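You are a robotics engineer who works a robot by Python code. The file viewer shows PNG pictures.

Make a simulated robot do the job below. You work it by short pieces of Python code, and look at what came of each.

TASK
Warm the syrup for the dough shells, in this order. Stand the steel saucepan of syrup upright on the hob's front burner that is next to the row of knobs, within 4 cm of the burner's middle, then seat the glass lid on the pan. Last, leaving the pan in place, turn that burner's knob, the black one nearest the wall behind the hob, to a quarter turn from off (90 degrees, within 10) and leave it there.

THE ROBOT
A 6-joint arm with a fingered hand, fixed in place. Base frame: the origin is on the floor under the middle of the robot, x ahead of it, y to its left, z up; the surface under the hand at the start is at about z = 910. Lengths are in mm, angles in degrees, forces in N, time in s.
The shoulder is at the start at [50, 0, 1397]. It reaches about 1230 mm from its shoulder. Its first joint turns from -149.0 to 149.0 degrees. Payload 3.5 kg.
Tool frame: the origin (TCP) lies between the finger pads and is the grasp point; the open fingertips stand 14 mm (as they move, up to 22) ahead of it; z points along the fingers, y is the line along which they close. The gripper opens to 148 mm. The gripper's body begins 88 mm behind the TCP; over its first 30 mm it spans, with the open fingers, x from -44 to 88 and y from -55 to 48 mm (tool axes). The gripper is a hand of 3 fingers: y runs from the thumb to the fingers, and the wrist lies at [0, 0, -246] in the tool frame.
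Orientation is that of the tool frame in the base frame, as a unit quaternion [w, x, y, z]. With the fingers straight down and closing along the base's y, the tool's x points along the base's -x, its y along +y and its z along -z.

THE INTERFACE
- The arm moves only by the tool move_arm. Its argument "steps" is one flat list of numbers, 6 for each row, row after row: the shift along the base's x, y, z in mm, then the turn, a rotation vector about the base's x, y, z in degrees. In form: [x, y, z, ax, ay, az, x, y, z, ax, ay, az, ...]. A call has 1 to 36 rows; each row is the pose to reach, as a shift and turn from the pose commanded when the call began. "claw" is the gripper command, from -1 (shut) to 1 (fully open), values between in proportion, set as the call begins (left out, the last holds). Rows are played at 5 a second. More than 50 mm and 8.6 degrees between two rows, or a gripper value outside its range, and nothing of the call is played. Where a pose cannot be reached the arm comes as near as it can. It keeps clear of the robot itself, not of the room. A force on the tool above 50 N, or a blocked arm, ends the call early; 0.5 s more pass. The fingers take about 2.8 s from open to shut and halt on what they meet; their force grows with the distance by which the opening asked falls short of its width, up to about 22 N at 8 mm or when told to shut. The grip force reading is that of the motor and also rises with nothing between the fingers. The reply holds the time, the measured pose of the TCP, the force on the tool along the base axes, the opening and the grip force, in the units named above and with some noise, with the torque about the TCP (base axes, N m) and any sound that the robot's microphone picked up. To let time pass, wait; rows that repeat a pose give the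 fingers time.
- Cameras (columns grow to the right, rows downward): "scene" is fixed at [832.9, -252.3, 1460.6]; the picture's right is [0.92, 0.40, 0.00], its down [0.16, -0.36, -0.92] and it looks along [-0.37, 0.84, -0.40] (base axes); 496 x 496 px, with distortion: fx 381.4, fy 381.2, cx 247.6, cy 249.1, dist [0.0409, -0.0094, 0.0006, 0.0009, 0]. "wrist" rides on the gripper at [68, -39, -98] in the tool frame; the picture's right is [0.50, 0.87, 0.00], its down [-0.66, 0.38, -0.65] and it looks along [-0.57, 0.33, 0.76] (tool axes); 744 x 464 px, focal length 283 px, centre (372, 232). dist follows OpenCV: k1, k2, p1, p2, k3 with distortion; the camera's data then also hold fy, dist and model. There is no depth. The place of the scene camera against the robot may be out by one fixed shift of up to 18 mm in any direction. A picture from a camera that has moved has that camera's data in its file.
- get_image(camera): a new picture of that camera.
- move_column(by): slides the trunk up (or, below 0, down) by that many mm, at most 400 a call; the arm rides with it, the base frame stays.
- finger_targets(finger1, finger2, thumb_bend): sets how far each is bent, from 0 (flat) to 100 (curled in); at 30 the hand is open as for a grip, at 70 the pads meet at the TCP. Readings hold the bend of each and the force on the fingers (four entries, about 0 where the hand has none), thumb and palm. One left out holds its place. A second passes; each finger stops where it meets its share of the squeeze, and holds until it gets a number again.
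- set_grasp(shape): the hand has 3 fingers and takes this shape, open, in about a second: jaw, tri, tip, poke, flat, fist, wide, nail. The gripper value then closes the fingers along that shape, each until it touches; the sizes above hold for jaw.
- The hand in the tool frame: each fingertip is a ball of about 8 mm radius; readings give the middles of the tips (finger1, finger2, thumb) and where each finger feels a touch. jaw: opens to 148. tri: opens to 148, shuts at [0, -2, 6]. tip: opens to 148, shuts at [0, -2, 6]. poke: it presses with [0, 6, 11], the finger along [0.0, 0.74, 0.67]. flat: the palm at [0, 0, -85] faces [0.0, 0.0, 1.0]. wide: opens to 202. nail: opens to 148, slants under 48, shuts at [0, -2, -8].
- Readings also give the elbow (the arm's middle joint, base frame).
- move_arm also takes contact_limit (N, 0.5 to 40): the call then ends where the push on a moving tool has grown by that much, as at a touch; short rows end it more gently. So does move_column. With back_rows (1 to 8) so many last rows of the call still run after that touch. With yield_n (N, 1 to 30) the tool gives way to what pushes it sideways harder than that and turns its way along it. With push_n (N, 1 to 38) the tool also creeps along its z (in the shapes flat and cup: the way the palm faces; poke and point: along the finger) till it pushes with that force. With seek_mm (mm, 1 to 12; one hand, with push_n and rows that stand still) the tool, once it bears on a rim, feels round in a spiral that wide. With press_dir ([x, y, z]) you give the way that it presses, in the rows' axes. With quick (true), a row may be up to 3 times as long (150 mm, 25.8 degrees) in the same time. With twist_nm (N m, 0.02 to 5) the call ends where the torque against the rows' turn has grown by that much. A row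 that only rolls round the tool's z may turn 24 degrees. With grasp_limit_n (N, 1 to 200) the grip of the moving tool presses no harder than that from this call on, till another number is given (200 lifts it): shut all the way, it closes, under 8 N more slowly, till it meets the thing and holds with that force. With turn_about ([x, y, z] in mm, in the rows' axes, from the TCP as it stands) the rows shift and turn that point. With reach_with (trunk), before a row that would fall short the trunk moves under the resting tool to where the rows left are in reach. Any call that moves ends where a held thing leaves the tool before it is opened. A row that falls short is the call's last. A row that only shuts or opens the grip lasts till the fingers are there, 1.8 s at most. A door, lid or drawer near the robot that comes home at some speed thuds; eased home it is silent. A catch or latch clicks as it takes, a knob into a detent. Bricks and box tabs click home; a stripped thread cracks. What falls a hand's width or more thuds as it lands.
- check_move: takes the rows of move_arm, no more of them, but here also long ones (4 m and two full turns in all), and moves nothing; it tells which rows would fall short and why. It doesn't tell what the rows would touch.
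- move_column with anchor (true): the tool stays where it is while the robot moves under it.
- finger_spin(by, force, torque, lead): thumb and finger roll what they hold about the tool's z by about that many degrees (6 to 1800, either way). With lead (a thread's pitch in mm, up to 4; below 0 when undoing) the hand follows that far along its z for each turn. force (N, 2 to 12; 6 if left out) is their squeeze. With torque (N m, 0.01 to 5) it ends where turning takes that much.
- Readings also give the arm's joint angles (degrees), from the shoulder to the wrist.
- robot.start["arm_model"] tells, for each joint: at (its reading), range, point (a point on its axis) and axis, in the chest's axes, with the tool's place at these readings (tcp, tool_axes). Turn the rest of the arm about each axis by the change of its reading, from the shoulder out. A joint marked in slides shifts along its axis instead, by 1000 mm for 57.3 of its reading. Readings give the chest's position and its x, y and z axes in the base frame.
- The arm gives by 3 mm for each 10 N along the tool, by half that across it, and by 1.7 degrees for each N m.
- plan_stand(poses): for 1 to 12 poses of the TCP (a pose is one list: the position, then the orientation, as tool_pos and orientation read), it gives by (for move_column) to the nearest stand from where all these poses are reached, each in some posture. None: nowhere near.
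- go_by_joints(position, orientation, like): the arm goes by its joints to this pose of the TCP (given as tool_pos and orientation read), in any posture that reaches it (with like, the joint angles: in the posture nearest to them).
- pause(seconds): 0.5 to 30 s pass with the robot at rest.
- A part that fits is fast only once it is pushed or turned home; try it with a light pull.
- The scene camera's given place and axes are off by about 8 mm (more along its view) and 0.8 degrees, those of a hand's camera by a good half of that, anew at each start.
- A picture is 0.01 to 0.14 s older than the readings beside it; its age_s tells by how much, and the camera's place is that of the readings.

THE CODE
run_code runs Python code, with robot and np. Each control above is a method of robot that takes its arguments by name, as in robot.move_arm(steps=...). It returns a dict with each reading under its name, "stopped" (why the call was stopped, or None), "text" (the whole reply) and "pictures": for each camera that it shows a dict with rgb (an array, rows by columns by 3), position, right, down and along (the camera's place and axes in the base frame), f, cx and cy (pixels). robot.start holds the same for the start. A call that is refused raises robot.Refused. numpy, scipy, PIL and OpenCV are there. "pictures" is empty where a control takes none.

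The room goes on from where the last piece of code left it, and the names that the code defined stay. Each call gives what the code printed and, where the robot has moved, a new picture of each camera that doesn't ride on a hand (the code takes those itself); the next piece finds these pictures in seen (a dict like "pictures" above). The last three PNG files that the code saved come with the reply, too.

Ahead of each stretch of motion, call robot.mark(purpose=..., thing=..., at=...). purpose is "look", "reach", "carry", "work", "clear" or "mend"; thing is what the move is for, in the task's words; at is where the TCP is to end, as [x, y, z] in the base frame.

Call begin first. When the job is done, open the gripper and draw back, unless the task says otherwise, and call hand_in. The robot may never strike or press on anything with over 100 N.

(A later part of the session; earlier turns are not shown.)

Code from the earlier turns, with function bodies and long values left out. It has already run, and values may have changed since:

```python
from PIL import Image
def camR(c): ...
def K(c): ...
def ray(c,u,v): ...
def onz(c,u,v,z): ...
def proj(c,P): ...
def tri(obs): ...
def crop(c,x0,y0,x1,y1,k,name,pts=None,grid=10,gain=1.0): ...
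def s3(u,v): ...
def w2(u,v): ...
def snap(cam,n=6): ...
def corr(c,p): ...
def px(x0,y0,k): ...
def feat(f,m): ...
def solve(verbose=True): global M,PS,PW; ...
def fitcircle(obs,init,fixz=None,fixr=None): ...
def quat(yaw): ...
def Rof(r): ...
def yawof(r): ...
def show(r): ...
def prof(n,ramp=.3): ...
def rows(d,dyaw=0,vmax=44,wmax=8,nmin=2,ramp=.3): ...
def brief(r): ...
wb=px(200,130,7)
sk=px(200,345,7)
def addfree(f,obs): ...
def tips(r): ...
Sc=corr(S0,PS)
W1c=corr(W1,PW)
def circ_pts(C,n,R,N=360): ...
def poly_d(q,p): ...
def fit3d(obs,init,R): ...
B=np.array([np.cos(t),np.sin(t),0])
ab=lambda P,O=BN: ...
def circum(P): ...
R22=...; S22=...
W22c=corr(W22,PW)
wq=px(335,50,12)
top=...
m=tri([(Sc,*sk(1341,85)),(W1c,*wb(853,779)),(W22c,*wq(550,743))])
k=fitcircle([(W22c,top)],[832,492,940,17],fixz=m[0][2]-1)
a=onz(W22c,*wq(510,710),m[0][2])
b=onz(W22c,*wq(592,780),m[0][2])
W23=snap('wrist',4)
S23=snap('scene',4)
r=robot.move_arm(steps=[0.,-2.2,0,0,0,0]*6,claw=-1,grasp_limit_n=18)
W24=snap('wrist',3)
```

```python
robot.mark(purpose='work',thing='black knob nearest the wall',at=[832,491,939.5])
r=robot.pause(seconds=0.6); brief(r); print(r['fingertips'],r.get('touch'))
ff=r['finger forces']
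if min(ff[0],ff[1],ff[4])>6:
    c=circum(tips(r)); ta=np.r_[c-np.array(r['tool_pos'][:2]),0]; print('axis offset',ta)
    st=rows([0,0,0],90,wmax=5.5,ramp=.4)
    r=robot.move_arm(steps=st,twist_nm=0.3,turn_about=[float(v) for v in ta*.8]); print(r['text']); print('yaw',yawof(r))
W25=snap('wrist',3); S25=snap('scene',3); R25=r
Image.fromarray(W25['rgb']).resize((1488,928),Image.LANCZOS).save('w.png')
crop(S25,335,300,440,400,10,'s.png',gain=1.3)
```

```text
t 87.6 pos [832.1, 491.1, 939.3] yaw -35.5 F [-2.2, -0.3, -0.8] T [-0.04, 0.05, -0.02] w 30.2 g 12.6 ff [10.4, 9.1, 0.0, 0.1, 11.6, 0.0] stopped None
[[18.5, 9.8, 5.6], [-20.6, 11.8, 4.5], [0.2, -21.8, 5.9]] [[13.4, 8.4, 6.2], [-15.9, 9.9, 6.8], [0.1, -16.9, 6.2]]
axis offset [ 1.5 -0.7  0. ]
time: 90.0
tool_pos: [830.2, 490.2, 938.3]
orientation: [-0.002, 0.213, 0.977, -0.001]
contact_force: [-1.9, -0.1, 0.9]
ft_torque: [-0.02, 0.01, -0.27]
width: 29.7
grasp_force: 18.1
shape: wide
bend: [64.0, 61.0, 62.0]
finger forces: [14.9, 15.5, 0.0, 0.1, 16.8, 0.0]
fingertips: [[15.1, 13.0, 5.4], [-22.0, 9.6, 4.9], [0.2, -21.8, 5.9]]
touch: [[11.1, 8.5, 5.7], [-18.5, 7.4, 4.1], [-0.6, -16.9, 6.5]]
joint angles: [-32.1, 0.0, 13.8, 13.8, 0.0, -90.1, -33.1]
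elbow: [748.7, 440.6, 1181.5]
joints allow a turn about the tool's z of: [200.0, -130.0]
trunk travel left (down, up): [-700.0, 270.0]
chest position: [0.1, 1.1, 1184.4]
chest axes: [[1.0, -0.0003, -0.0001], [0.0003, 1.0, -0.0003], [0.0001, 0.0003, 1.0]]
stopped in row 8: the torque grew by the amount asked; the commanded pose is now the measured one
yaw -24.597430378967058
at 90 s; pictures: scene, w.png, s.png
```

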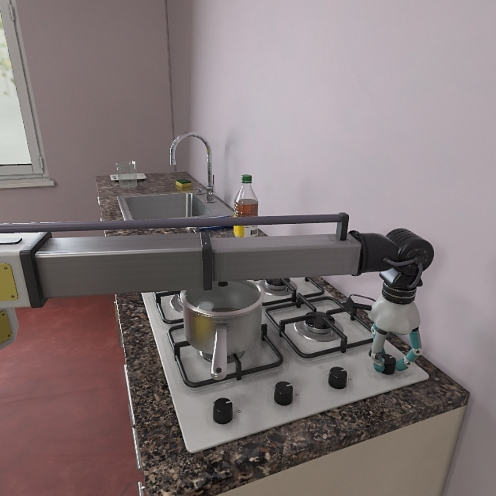

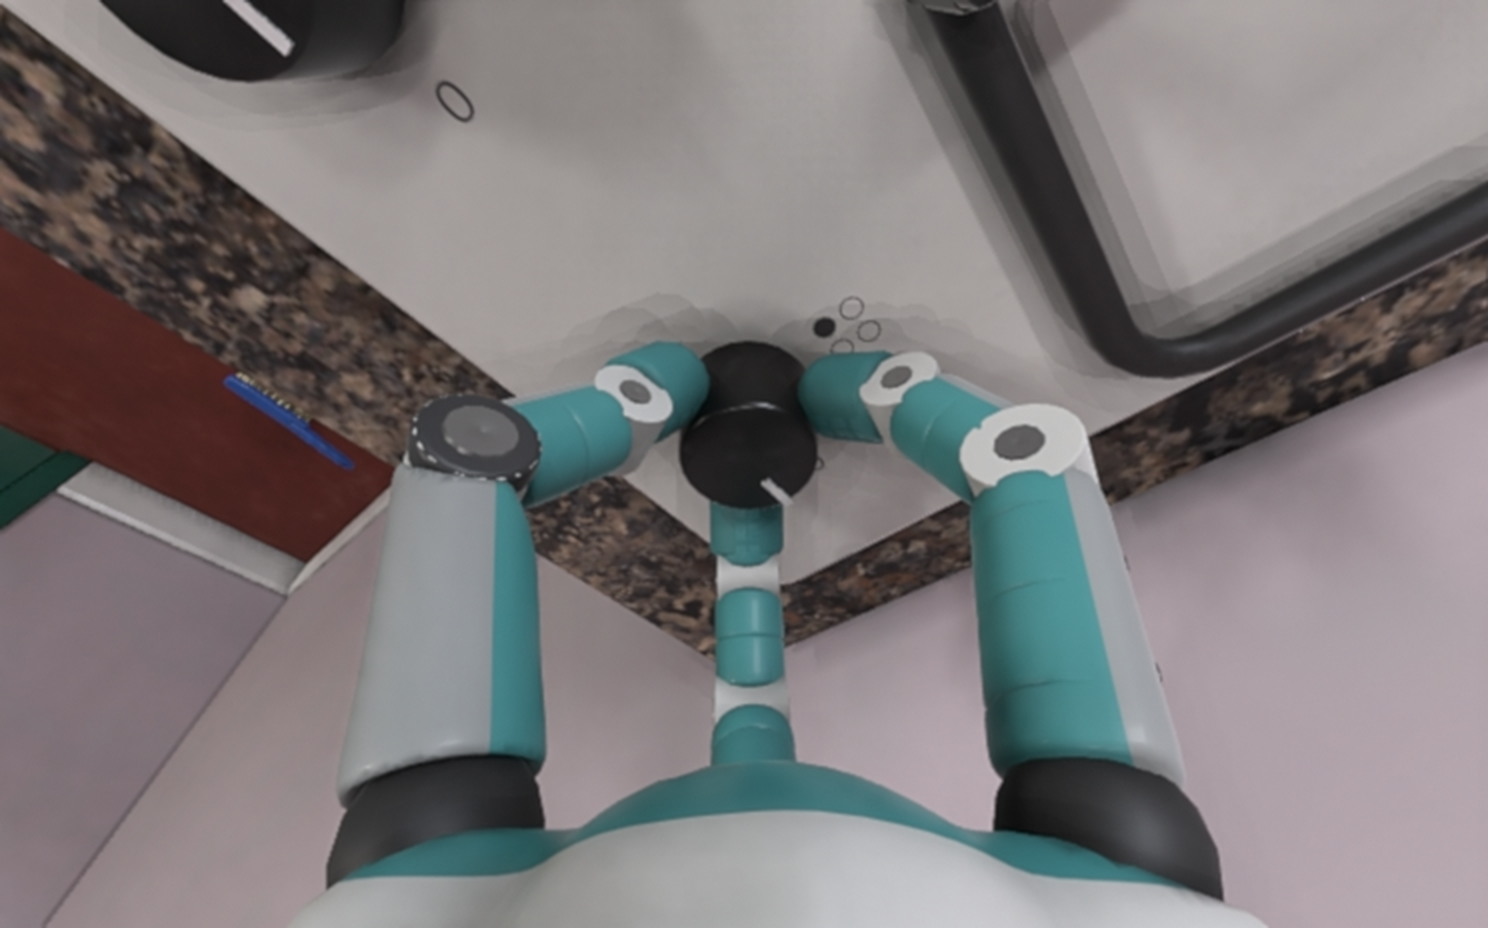

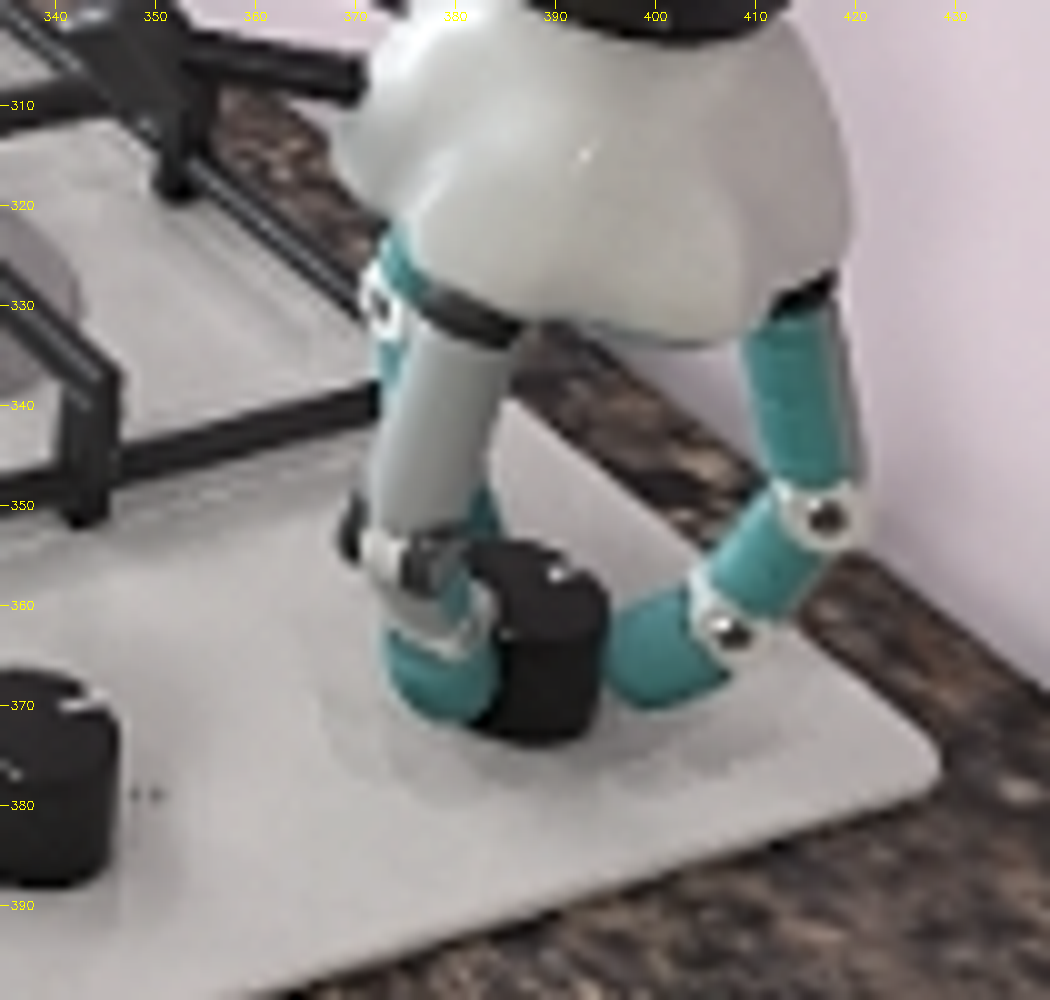

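```python
r=robot.move_arm(steps=rows([0,0,0],-10,wmax=5.5)); brief(r); print(r['fingertips'])
Y0=yawof(r)
c=circum(tips(r)); ta=np.r_[c-np.array(r['tool_pos'][:2]),0]; print('axis offset',ta)
r=robot.move_arm(steps=rows([0,0,0],-90,wmax=5.5,ramp=.4),twist_nm=0.25,turn_about=[float(v) for v in ta*.8]); print(r['text']); print('yaw',yawof(r))
W26=snap('wrist',3); S26=snap('scene',3); R26=r
Image.fromarray(W26['rgb']).resize((1488,928),Image.LANCZOS).save('w.png')
crop(S26,335,300,440,400,10,'s.png',gain=1.3)
```

```text
t 90.9 pos [832.3, 488.7, 938.6] yaw -34.8 F [1.8, 0.5, 0.0] T [0.06, 0.03, -0.08] w 29.7 g 18.0 ff [17.9, 12.6, 0.0, 0.0, 16.0, 0.0] stopped None
[[17.9, 9.1, 5.6], [-17.7, 14.6, 5.2], [0.2, -21.8, 5.9]]
axis offset [ 1.3 -1.1  0. ]
time: 96.7
tool_pos: [835.3, 490.0, 938.0]
orientation: [0.001, 0.884, 0.468, 0.002]
contact_force: [4.2, -0.6, 1.6]
ft_torque: [-0.01, -0.03, -0.01]
width: 30.1
grasp_force: 18.0
shape: wide
bend: [64.0, 62.0, 62.0]
finger forces: [16.4, 16.3, 0.0, 0.1, 18.5, 0.1]
fingertips: [[16.6, 9.5, 5.0], [-19.8, 12.0, 5.2], [0.2, -21.8, 5.9]]
touch: [[13.1, 8.1, 5.6], [-16.8, 8.4, 4.6], [-0.1, -16.9, 6.2]]
joint angles: [-32.0, 0.0, 13.9, 13.9, -0.1, -89.8, 66.2]
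elbow: [749.5, 438.1, 1187.5]
joints allow a turn about the tool's z of: [100.0, -230.0]
trunk travel left (down, up): [-700.0, 270.0]
chest position: [0.3, 0.9, 1184.4]
chest axes: [[1.0, 0.0, -0.0003], [0.0, 1.0, -0.0001], [0.0003, 0.0001, 1.0]]
heard: click
yaw -124.20572880208103
at 97 s; pictures: scene, w.png, s.png
```

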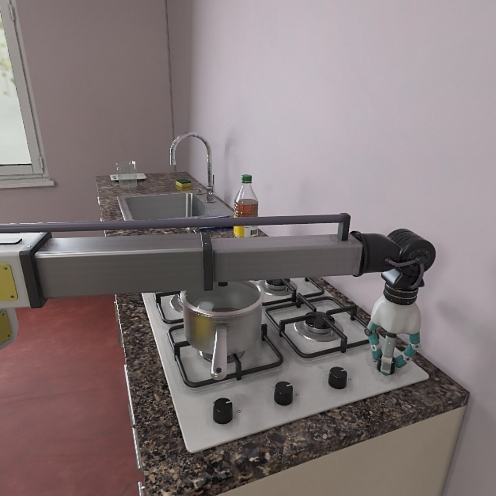

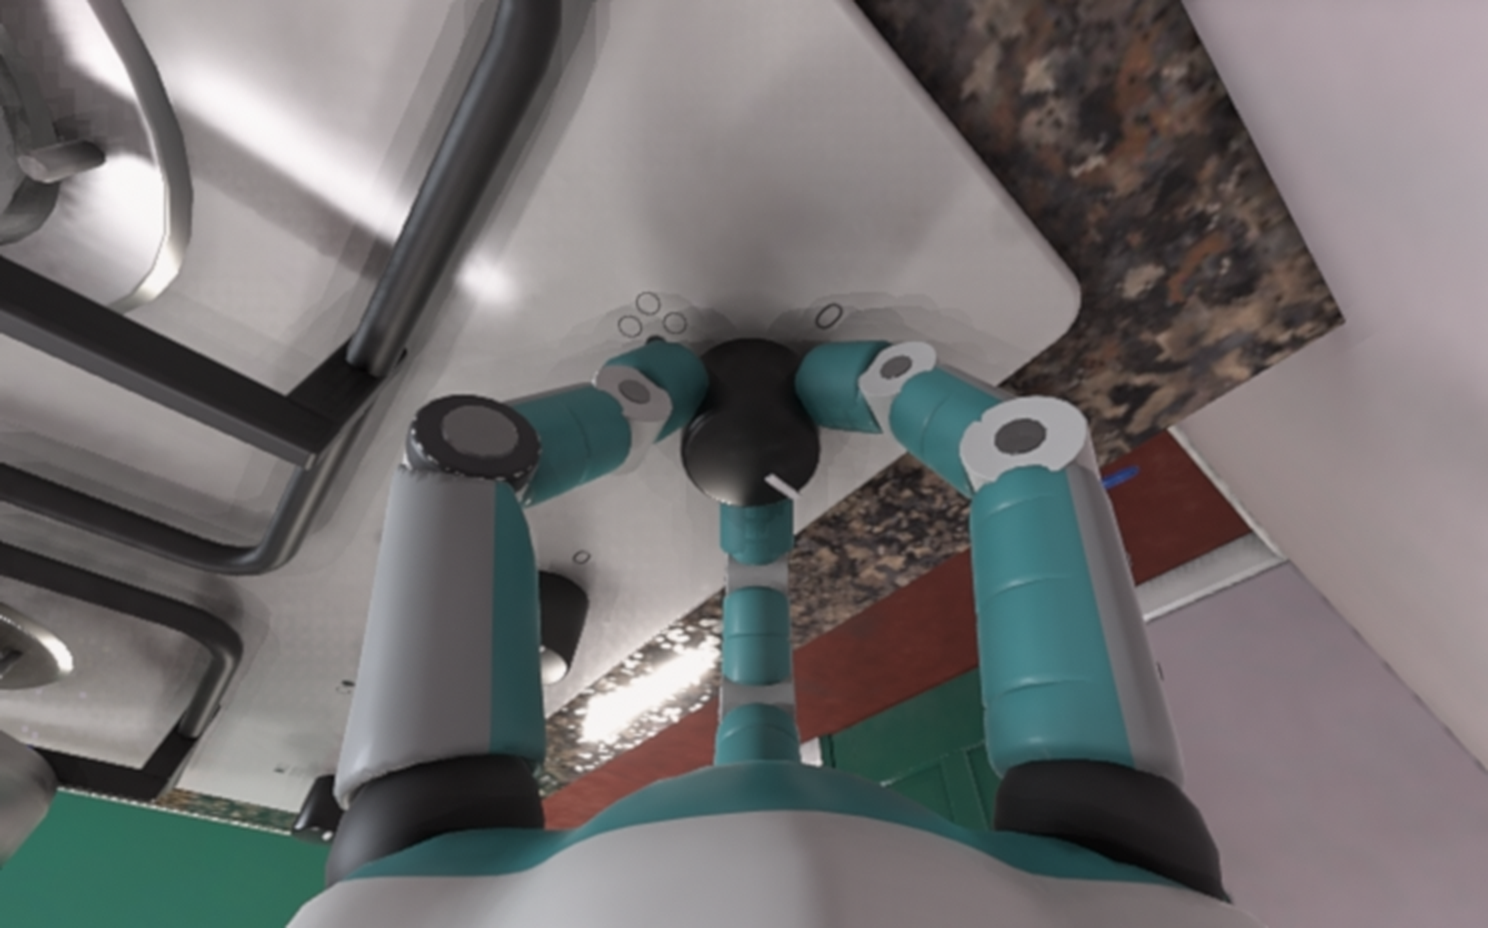

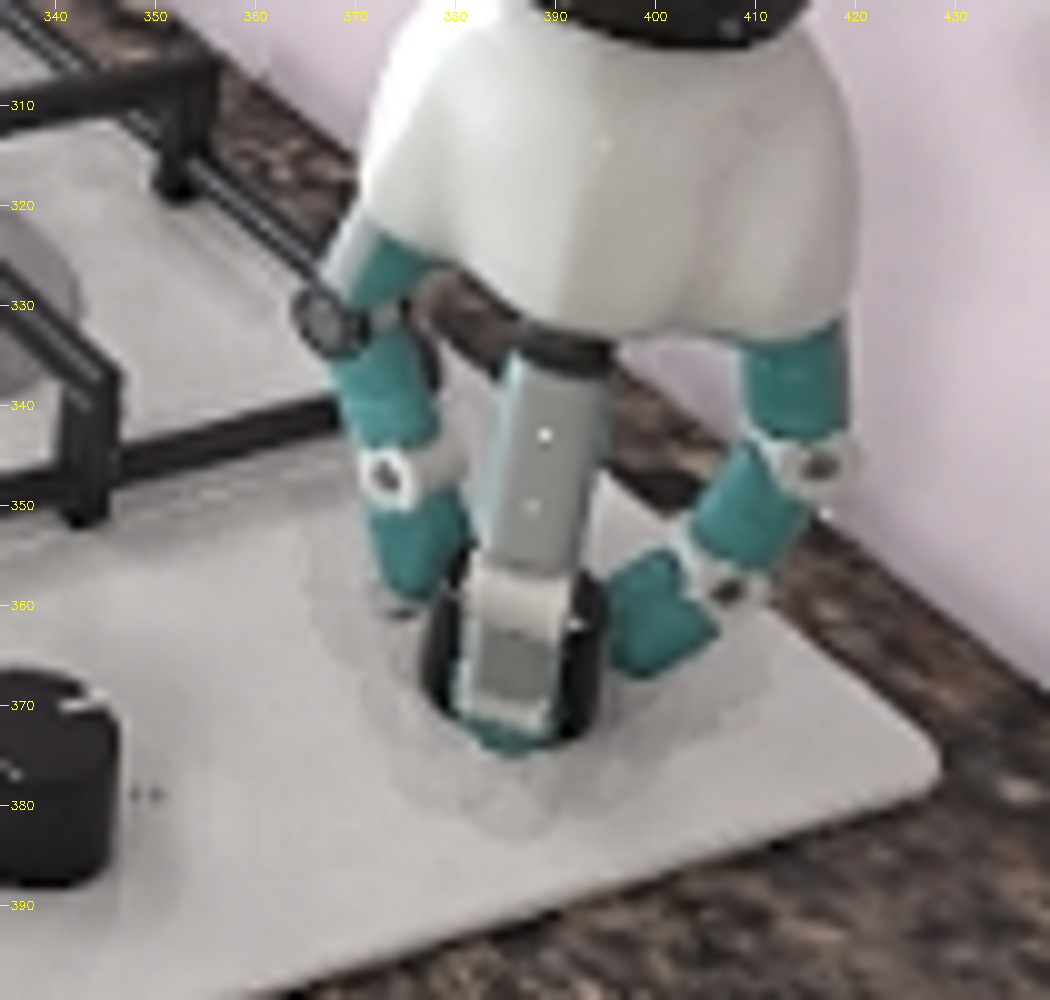

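```python
def pointer(W,box=(376,232,408,256)):
    c=corr(W,PW); g=W['rgb'].astype(float).mean(2); x0_,y0_,x1,y1=box
    return c,g
crop(W24,335,195,420,262,10,'a.png',gain=1.6); crop(W26,335,195,420,262,10,'b.png',gain=1.6)
```

```text
at 97 s; pictures: a.png, b.png
```

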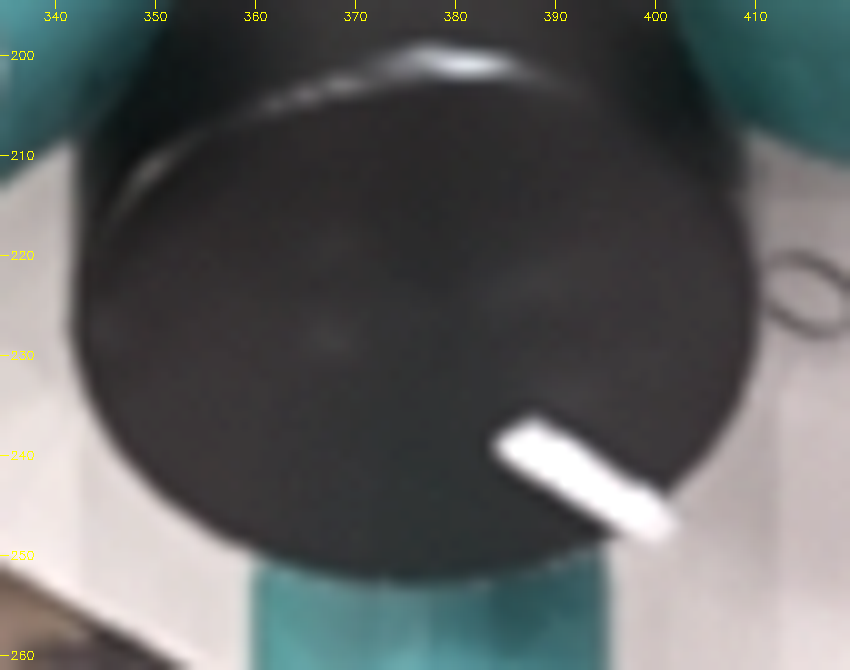

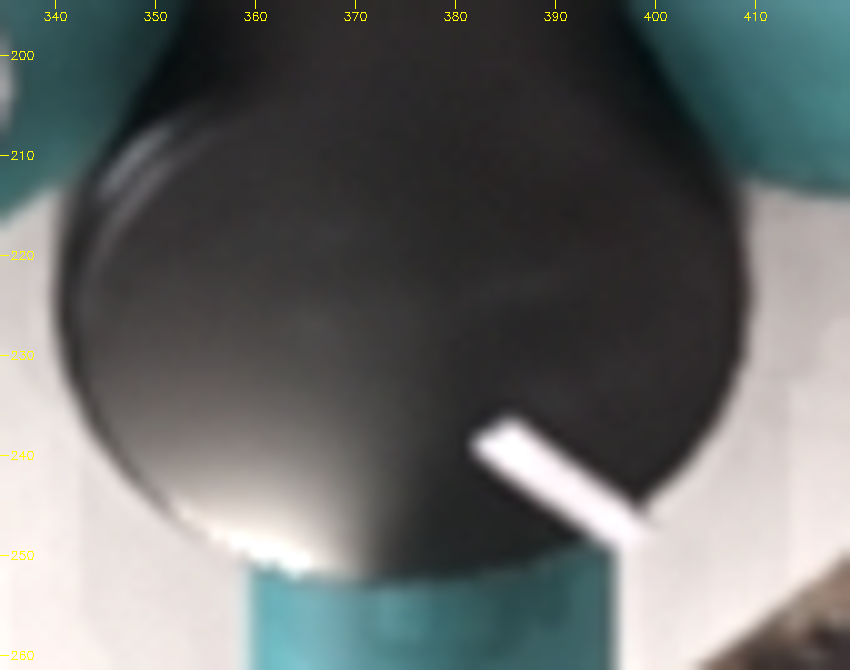

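```python
q=px(335,195,10)
def ang(W,p0,p1):
    c=corr(W,PW); a=onz(c,*q(*p0),941.4); b=onz(c,*q(*p1),941.4); return np.degrees(np.arctan2(b[1]-a[1],b[0]-a[0]))
a0=ang(W24,(515,432),(668,532)); a1=ang(W26,(492,432),(636,538)); print(a0,a1,a1-a0)
if abs(a1-a0+90)<5:
    robot.mark(purpose='clear',thing='black knob nearest the wall',at=[835,490,1140])
    r=robot.move_arm(steps=[0.]*6*4,claw=-0.25); brief(r); print(r['fingertips'],r.get('heard'))
    if r['width']>55 and max(r['finger forces'])<3:
        r=robot.move_column(by=200); print(r['text'])
    W27=snap('wrist',5); S27=snap('scene',6); R27=r
    Image.fromarray(W27['rgb']).resize((1488,928),Image.LANCZOS).save('w.png')
    crop(S27,140,240,440,460,5,'s.png',gain=1.2,grid=0)
```

```text
43.76265538038586 -48.268918341351586 -92.03157372173744
t 99.9 pos [837.0, 490.8, 939.2] yaw -124.2 F [-0.4, 0.3, 0.0] T [-0.01, 0.01, -0.03] w 75.3 g 0.1 ff [0.0, 0.1, 0.0, 0.0, 0.0, 0.0] stopped None
[[38.4, 22.9, 6.1], [-40.1, 23.1, 6.7], [0.3, -46.2, 5.8]] None
time: 102.7
tool_pos: [835.5, 490.4, 1137.9]
orientation: [0.001, 0.883, 0.469, 0.001]
contact_force: [0.3, 0.3, 1.2]
ft_torque: [0.0, -0.01, 0.0]
width: 75.3
grasp_force: 0.1
shape: wide
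bend: [50.0, 49.0, 50.0]
finger forces: [0.0, 0.0, 0.0, 0.0, 0.0, 0.0]
fingertips: [[38.4, 22.9, 6.1], [-40.1, 23.1, 6.7], [0.3, -46.2, 5.8]]
joint angles: [-32.0, 0.0, 13.9, 13.9, 0.0, -89.9, 66.1]
elbow: [747.7, 436.3, 1386.6]
trunk travel left (down, up): [-900.0, 70.0]
chest position: [-0.5, 1.0, 1384.8]
chest axes: [[1.0, 0.0, -0.0001], [0.0, 1.0, -0.0002], [0.0001, 0.0002, 1.0]]
at 103 s; pictures: scene, w.png, s.png
```

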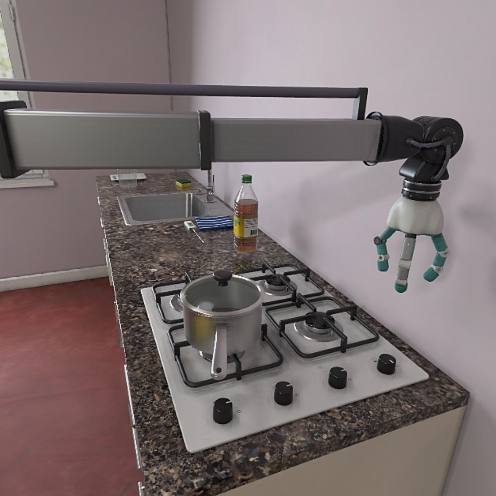

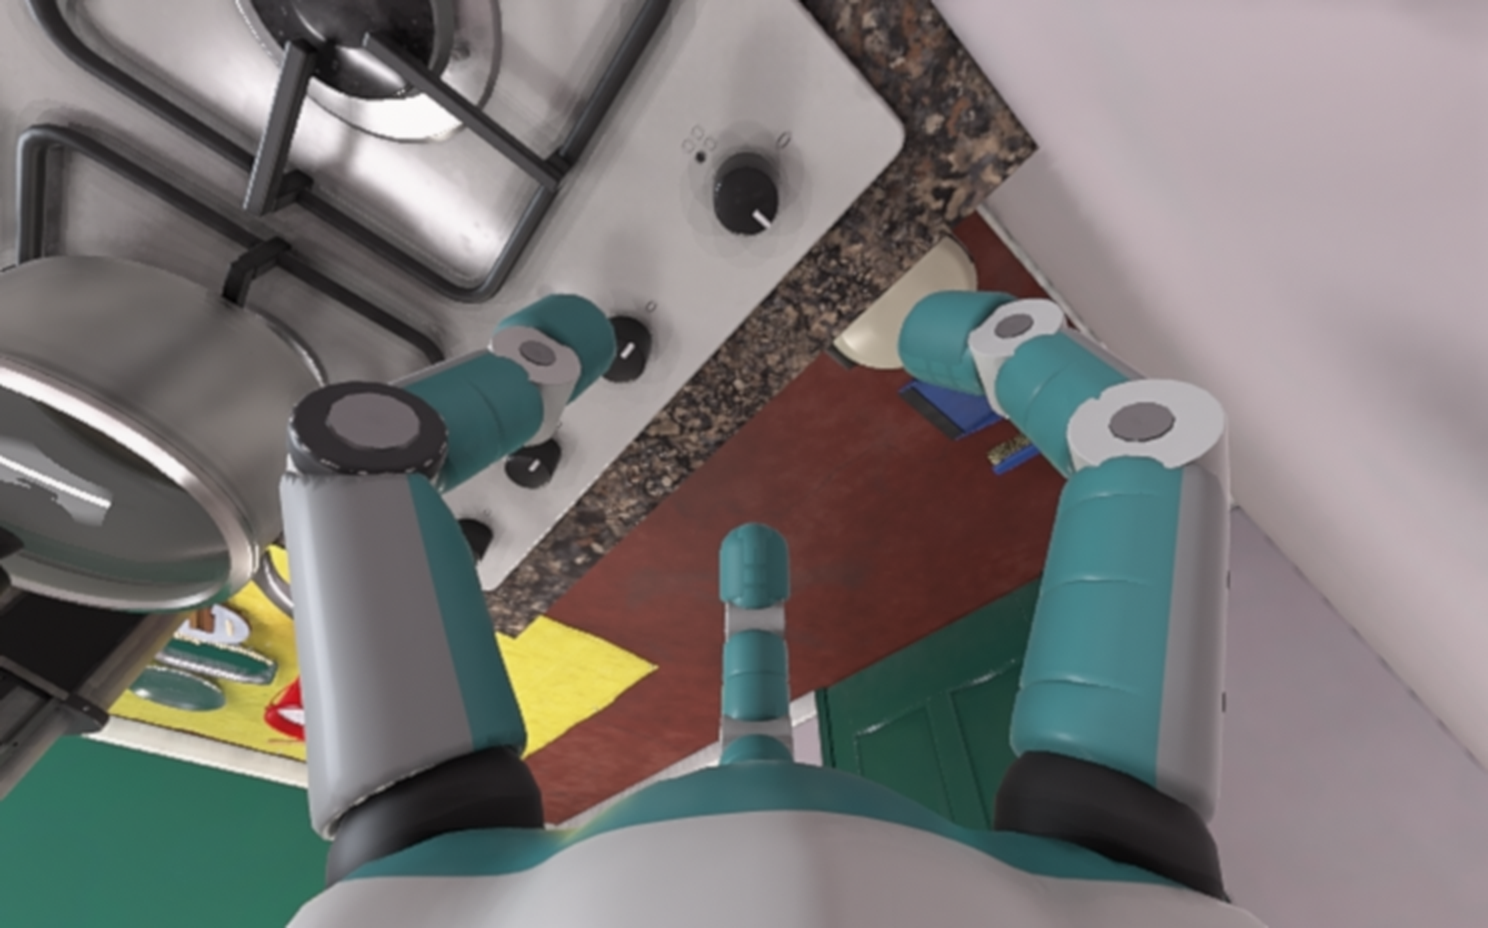

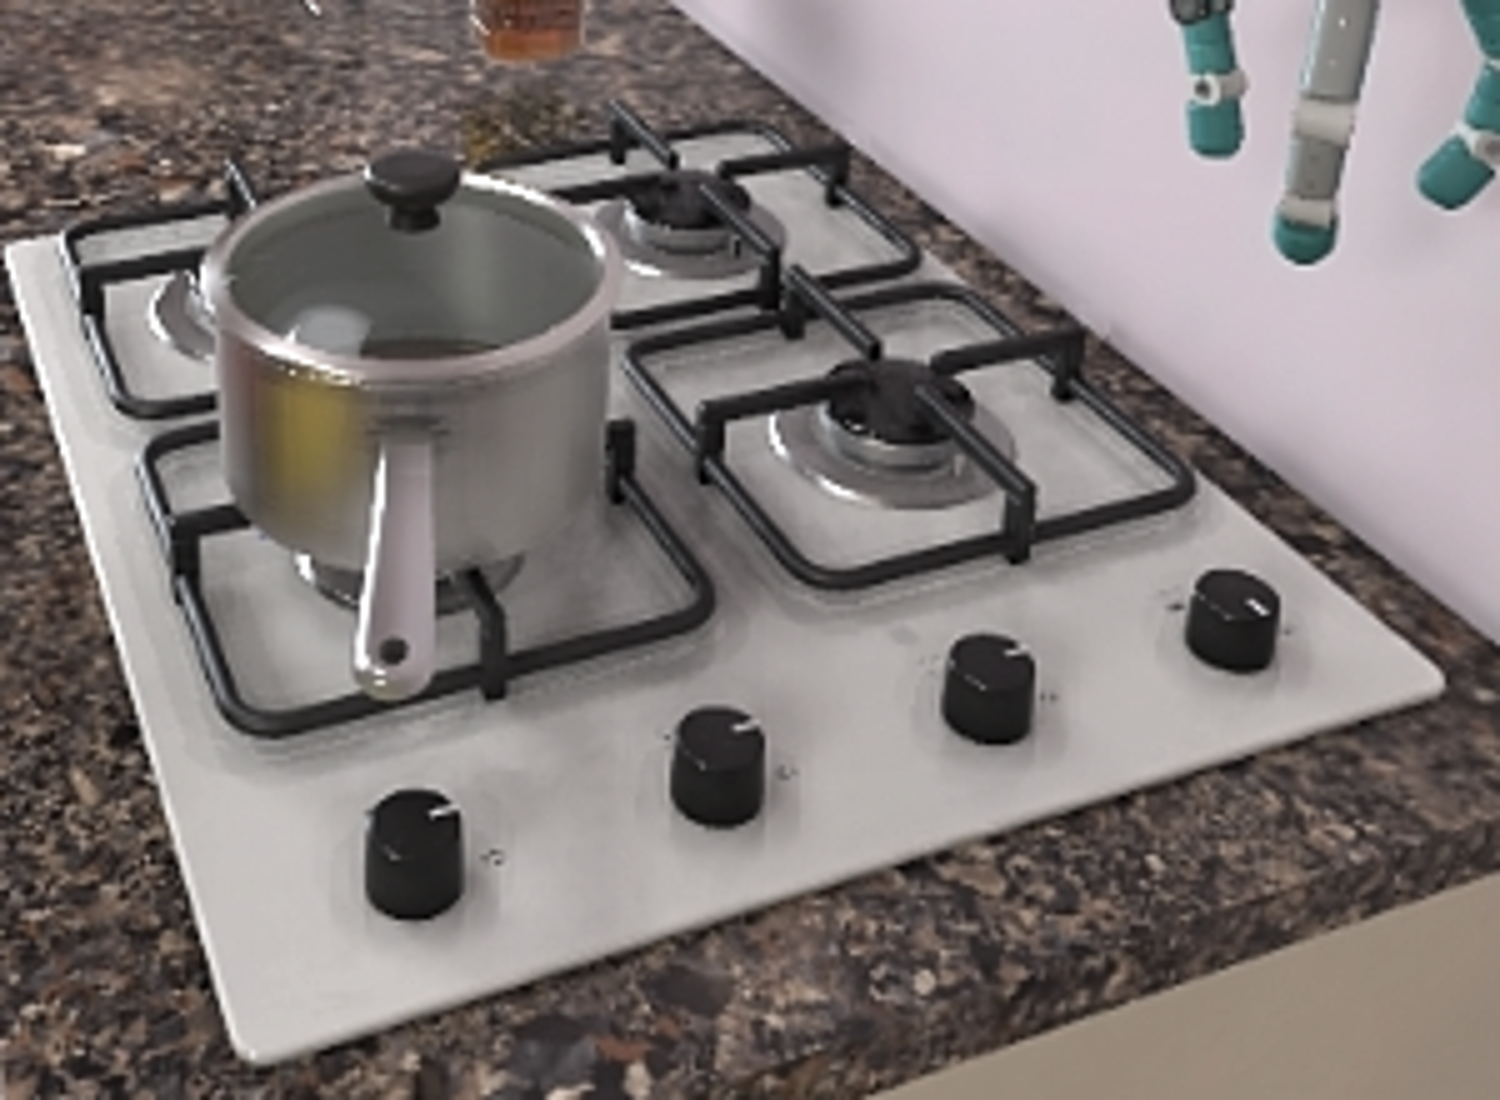

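```python
W27c=corr(W27,PW)
g=W27['rgb'].astype(float).mean(2)
sub=g[100:114,372:386]; ys,xs=np.nonzero(sub>170)
P=np.array([onz(W27c,x+372,y+100,941.4) for x,y in zip(xs,ys)])
rim=[w2(*p)[1:] for p in [(713,200),(720,222),(744,235),(778,203),(772,180)]]
k=fitcircle([(W27c,rim)],[833,492,940,16.4],fixz=940.4,fixr=16.4)[0]
P=P[np.linalg.norm(P[:,:2]-k[:2],axis=1)<14.5]; d=P.mean(0)-k[:3]
print('pointer',np.degrees(np.arctan2(d[1],d[0])),'off at',M['yaw'],len(P))
z=onz(W27c,*w2(783,140)[1:],913.3)-k[:3]; print('off mark',np.degrees(np.arctan2(z[1],z[0])))
print('scene change round the pan since the lid was set',np.abs(S27['rgb'][268:380,178:266].astype(float)-S22['rgb'][268:380,178:266]).mean())
crop(W27,335,50,415,130,10,'a.png',gain=1.4)
```

```text
pointer -49.469432199076195 off at 45.21830486923802 13
off mark 44.76548367432797
scene change round the pan since the lid was set 0.5002705627705628
at 103 s; pictures: a.png
```

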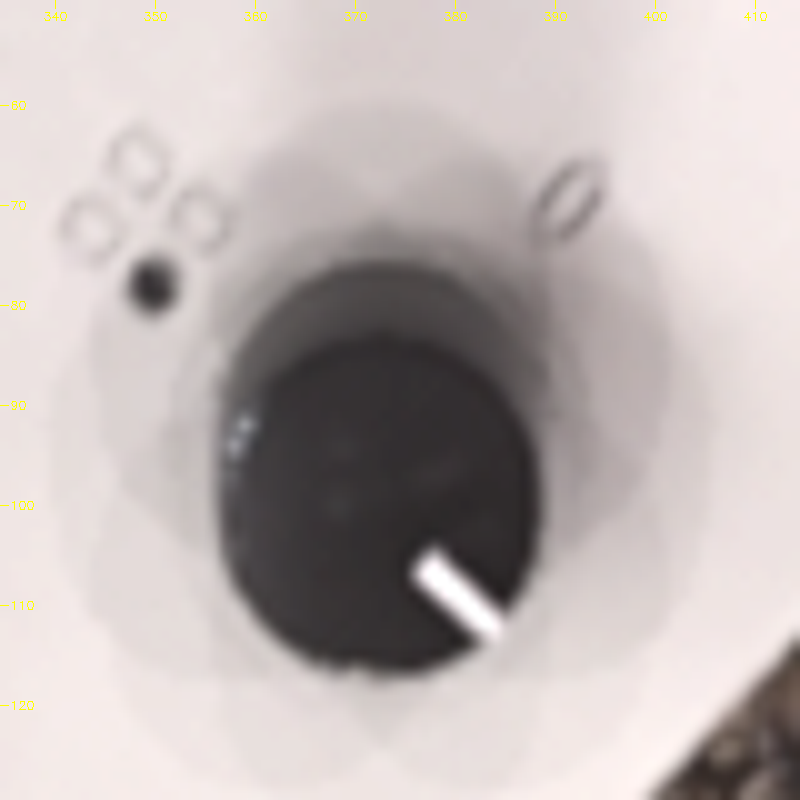

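Request:
hand_in()

```text
Handed in.
```

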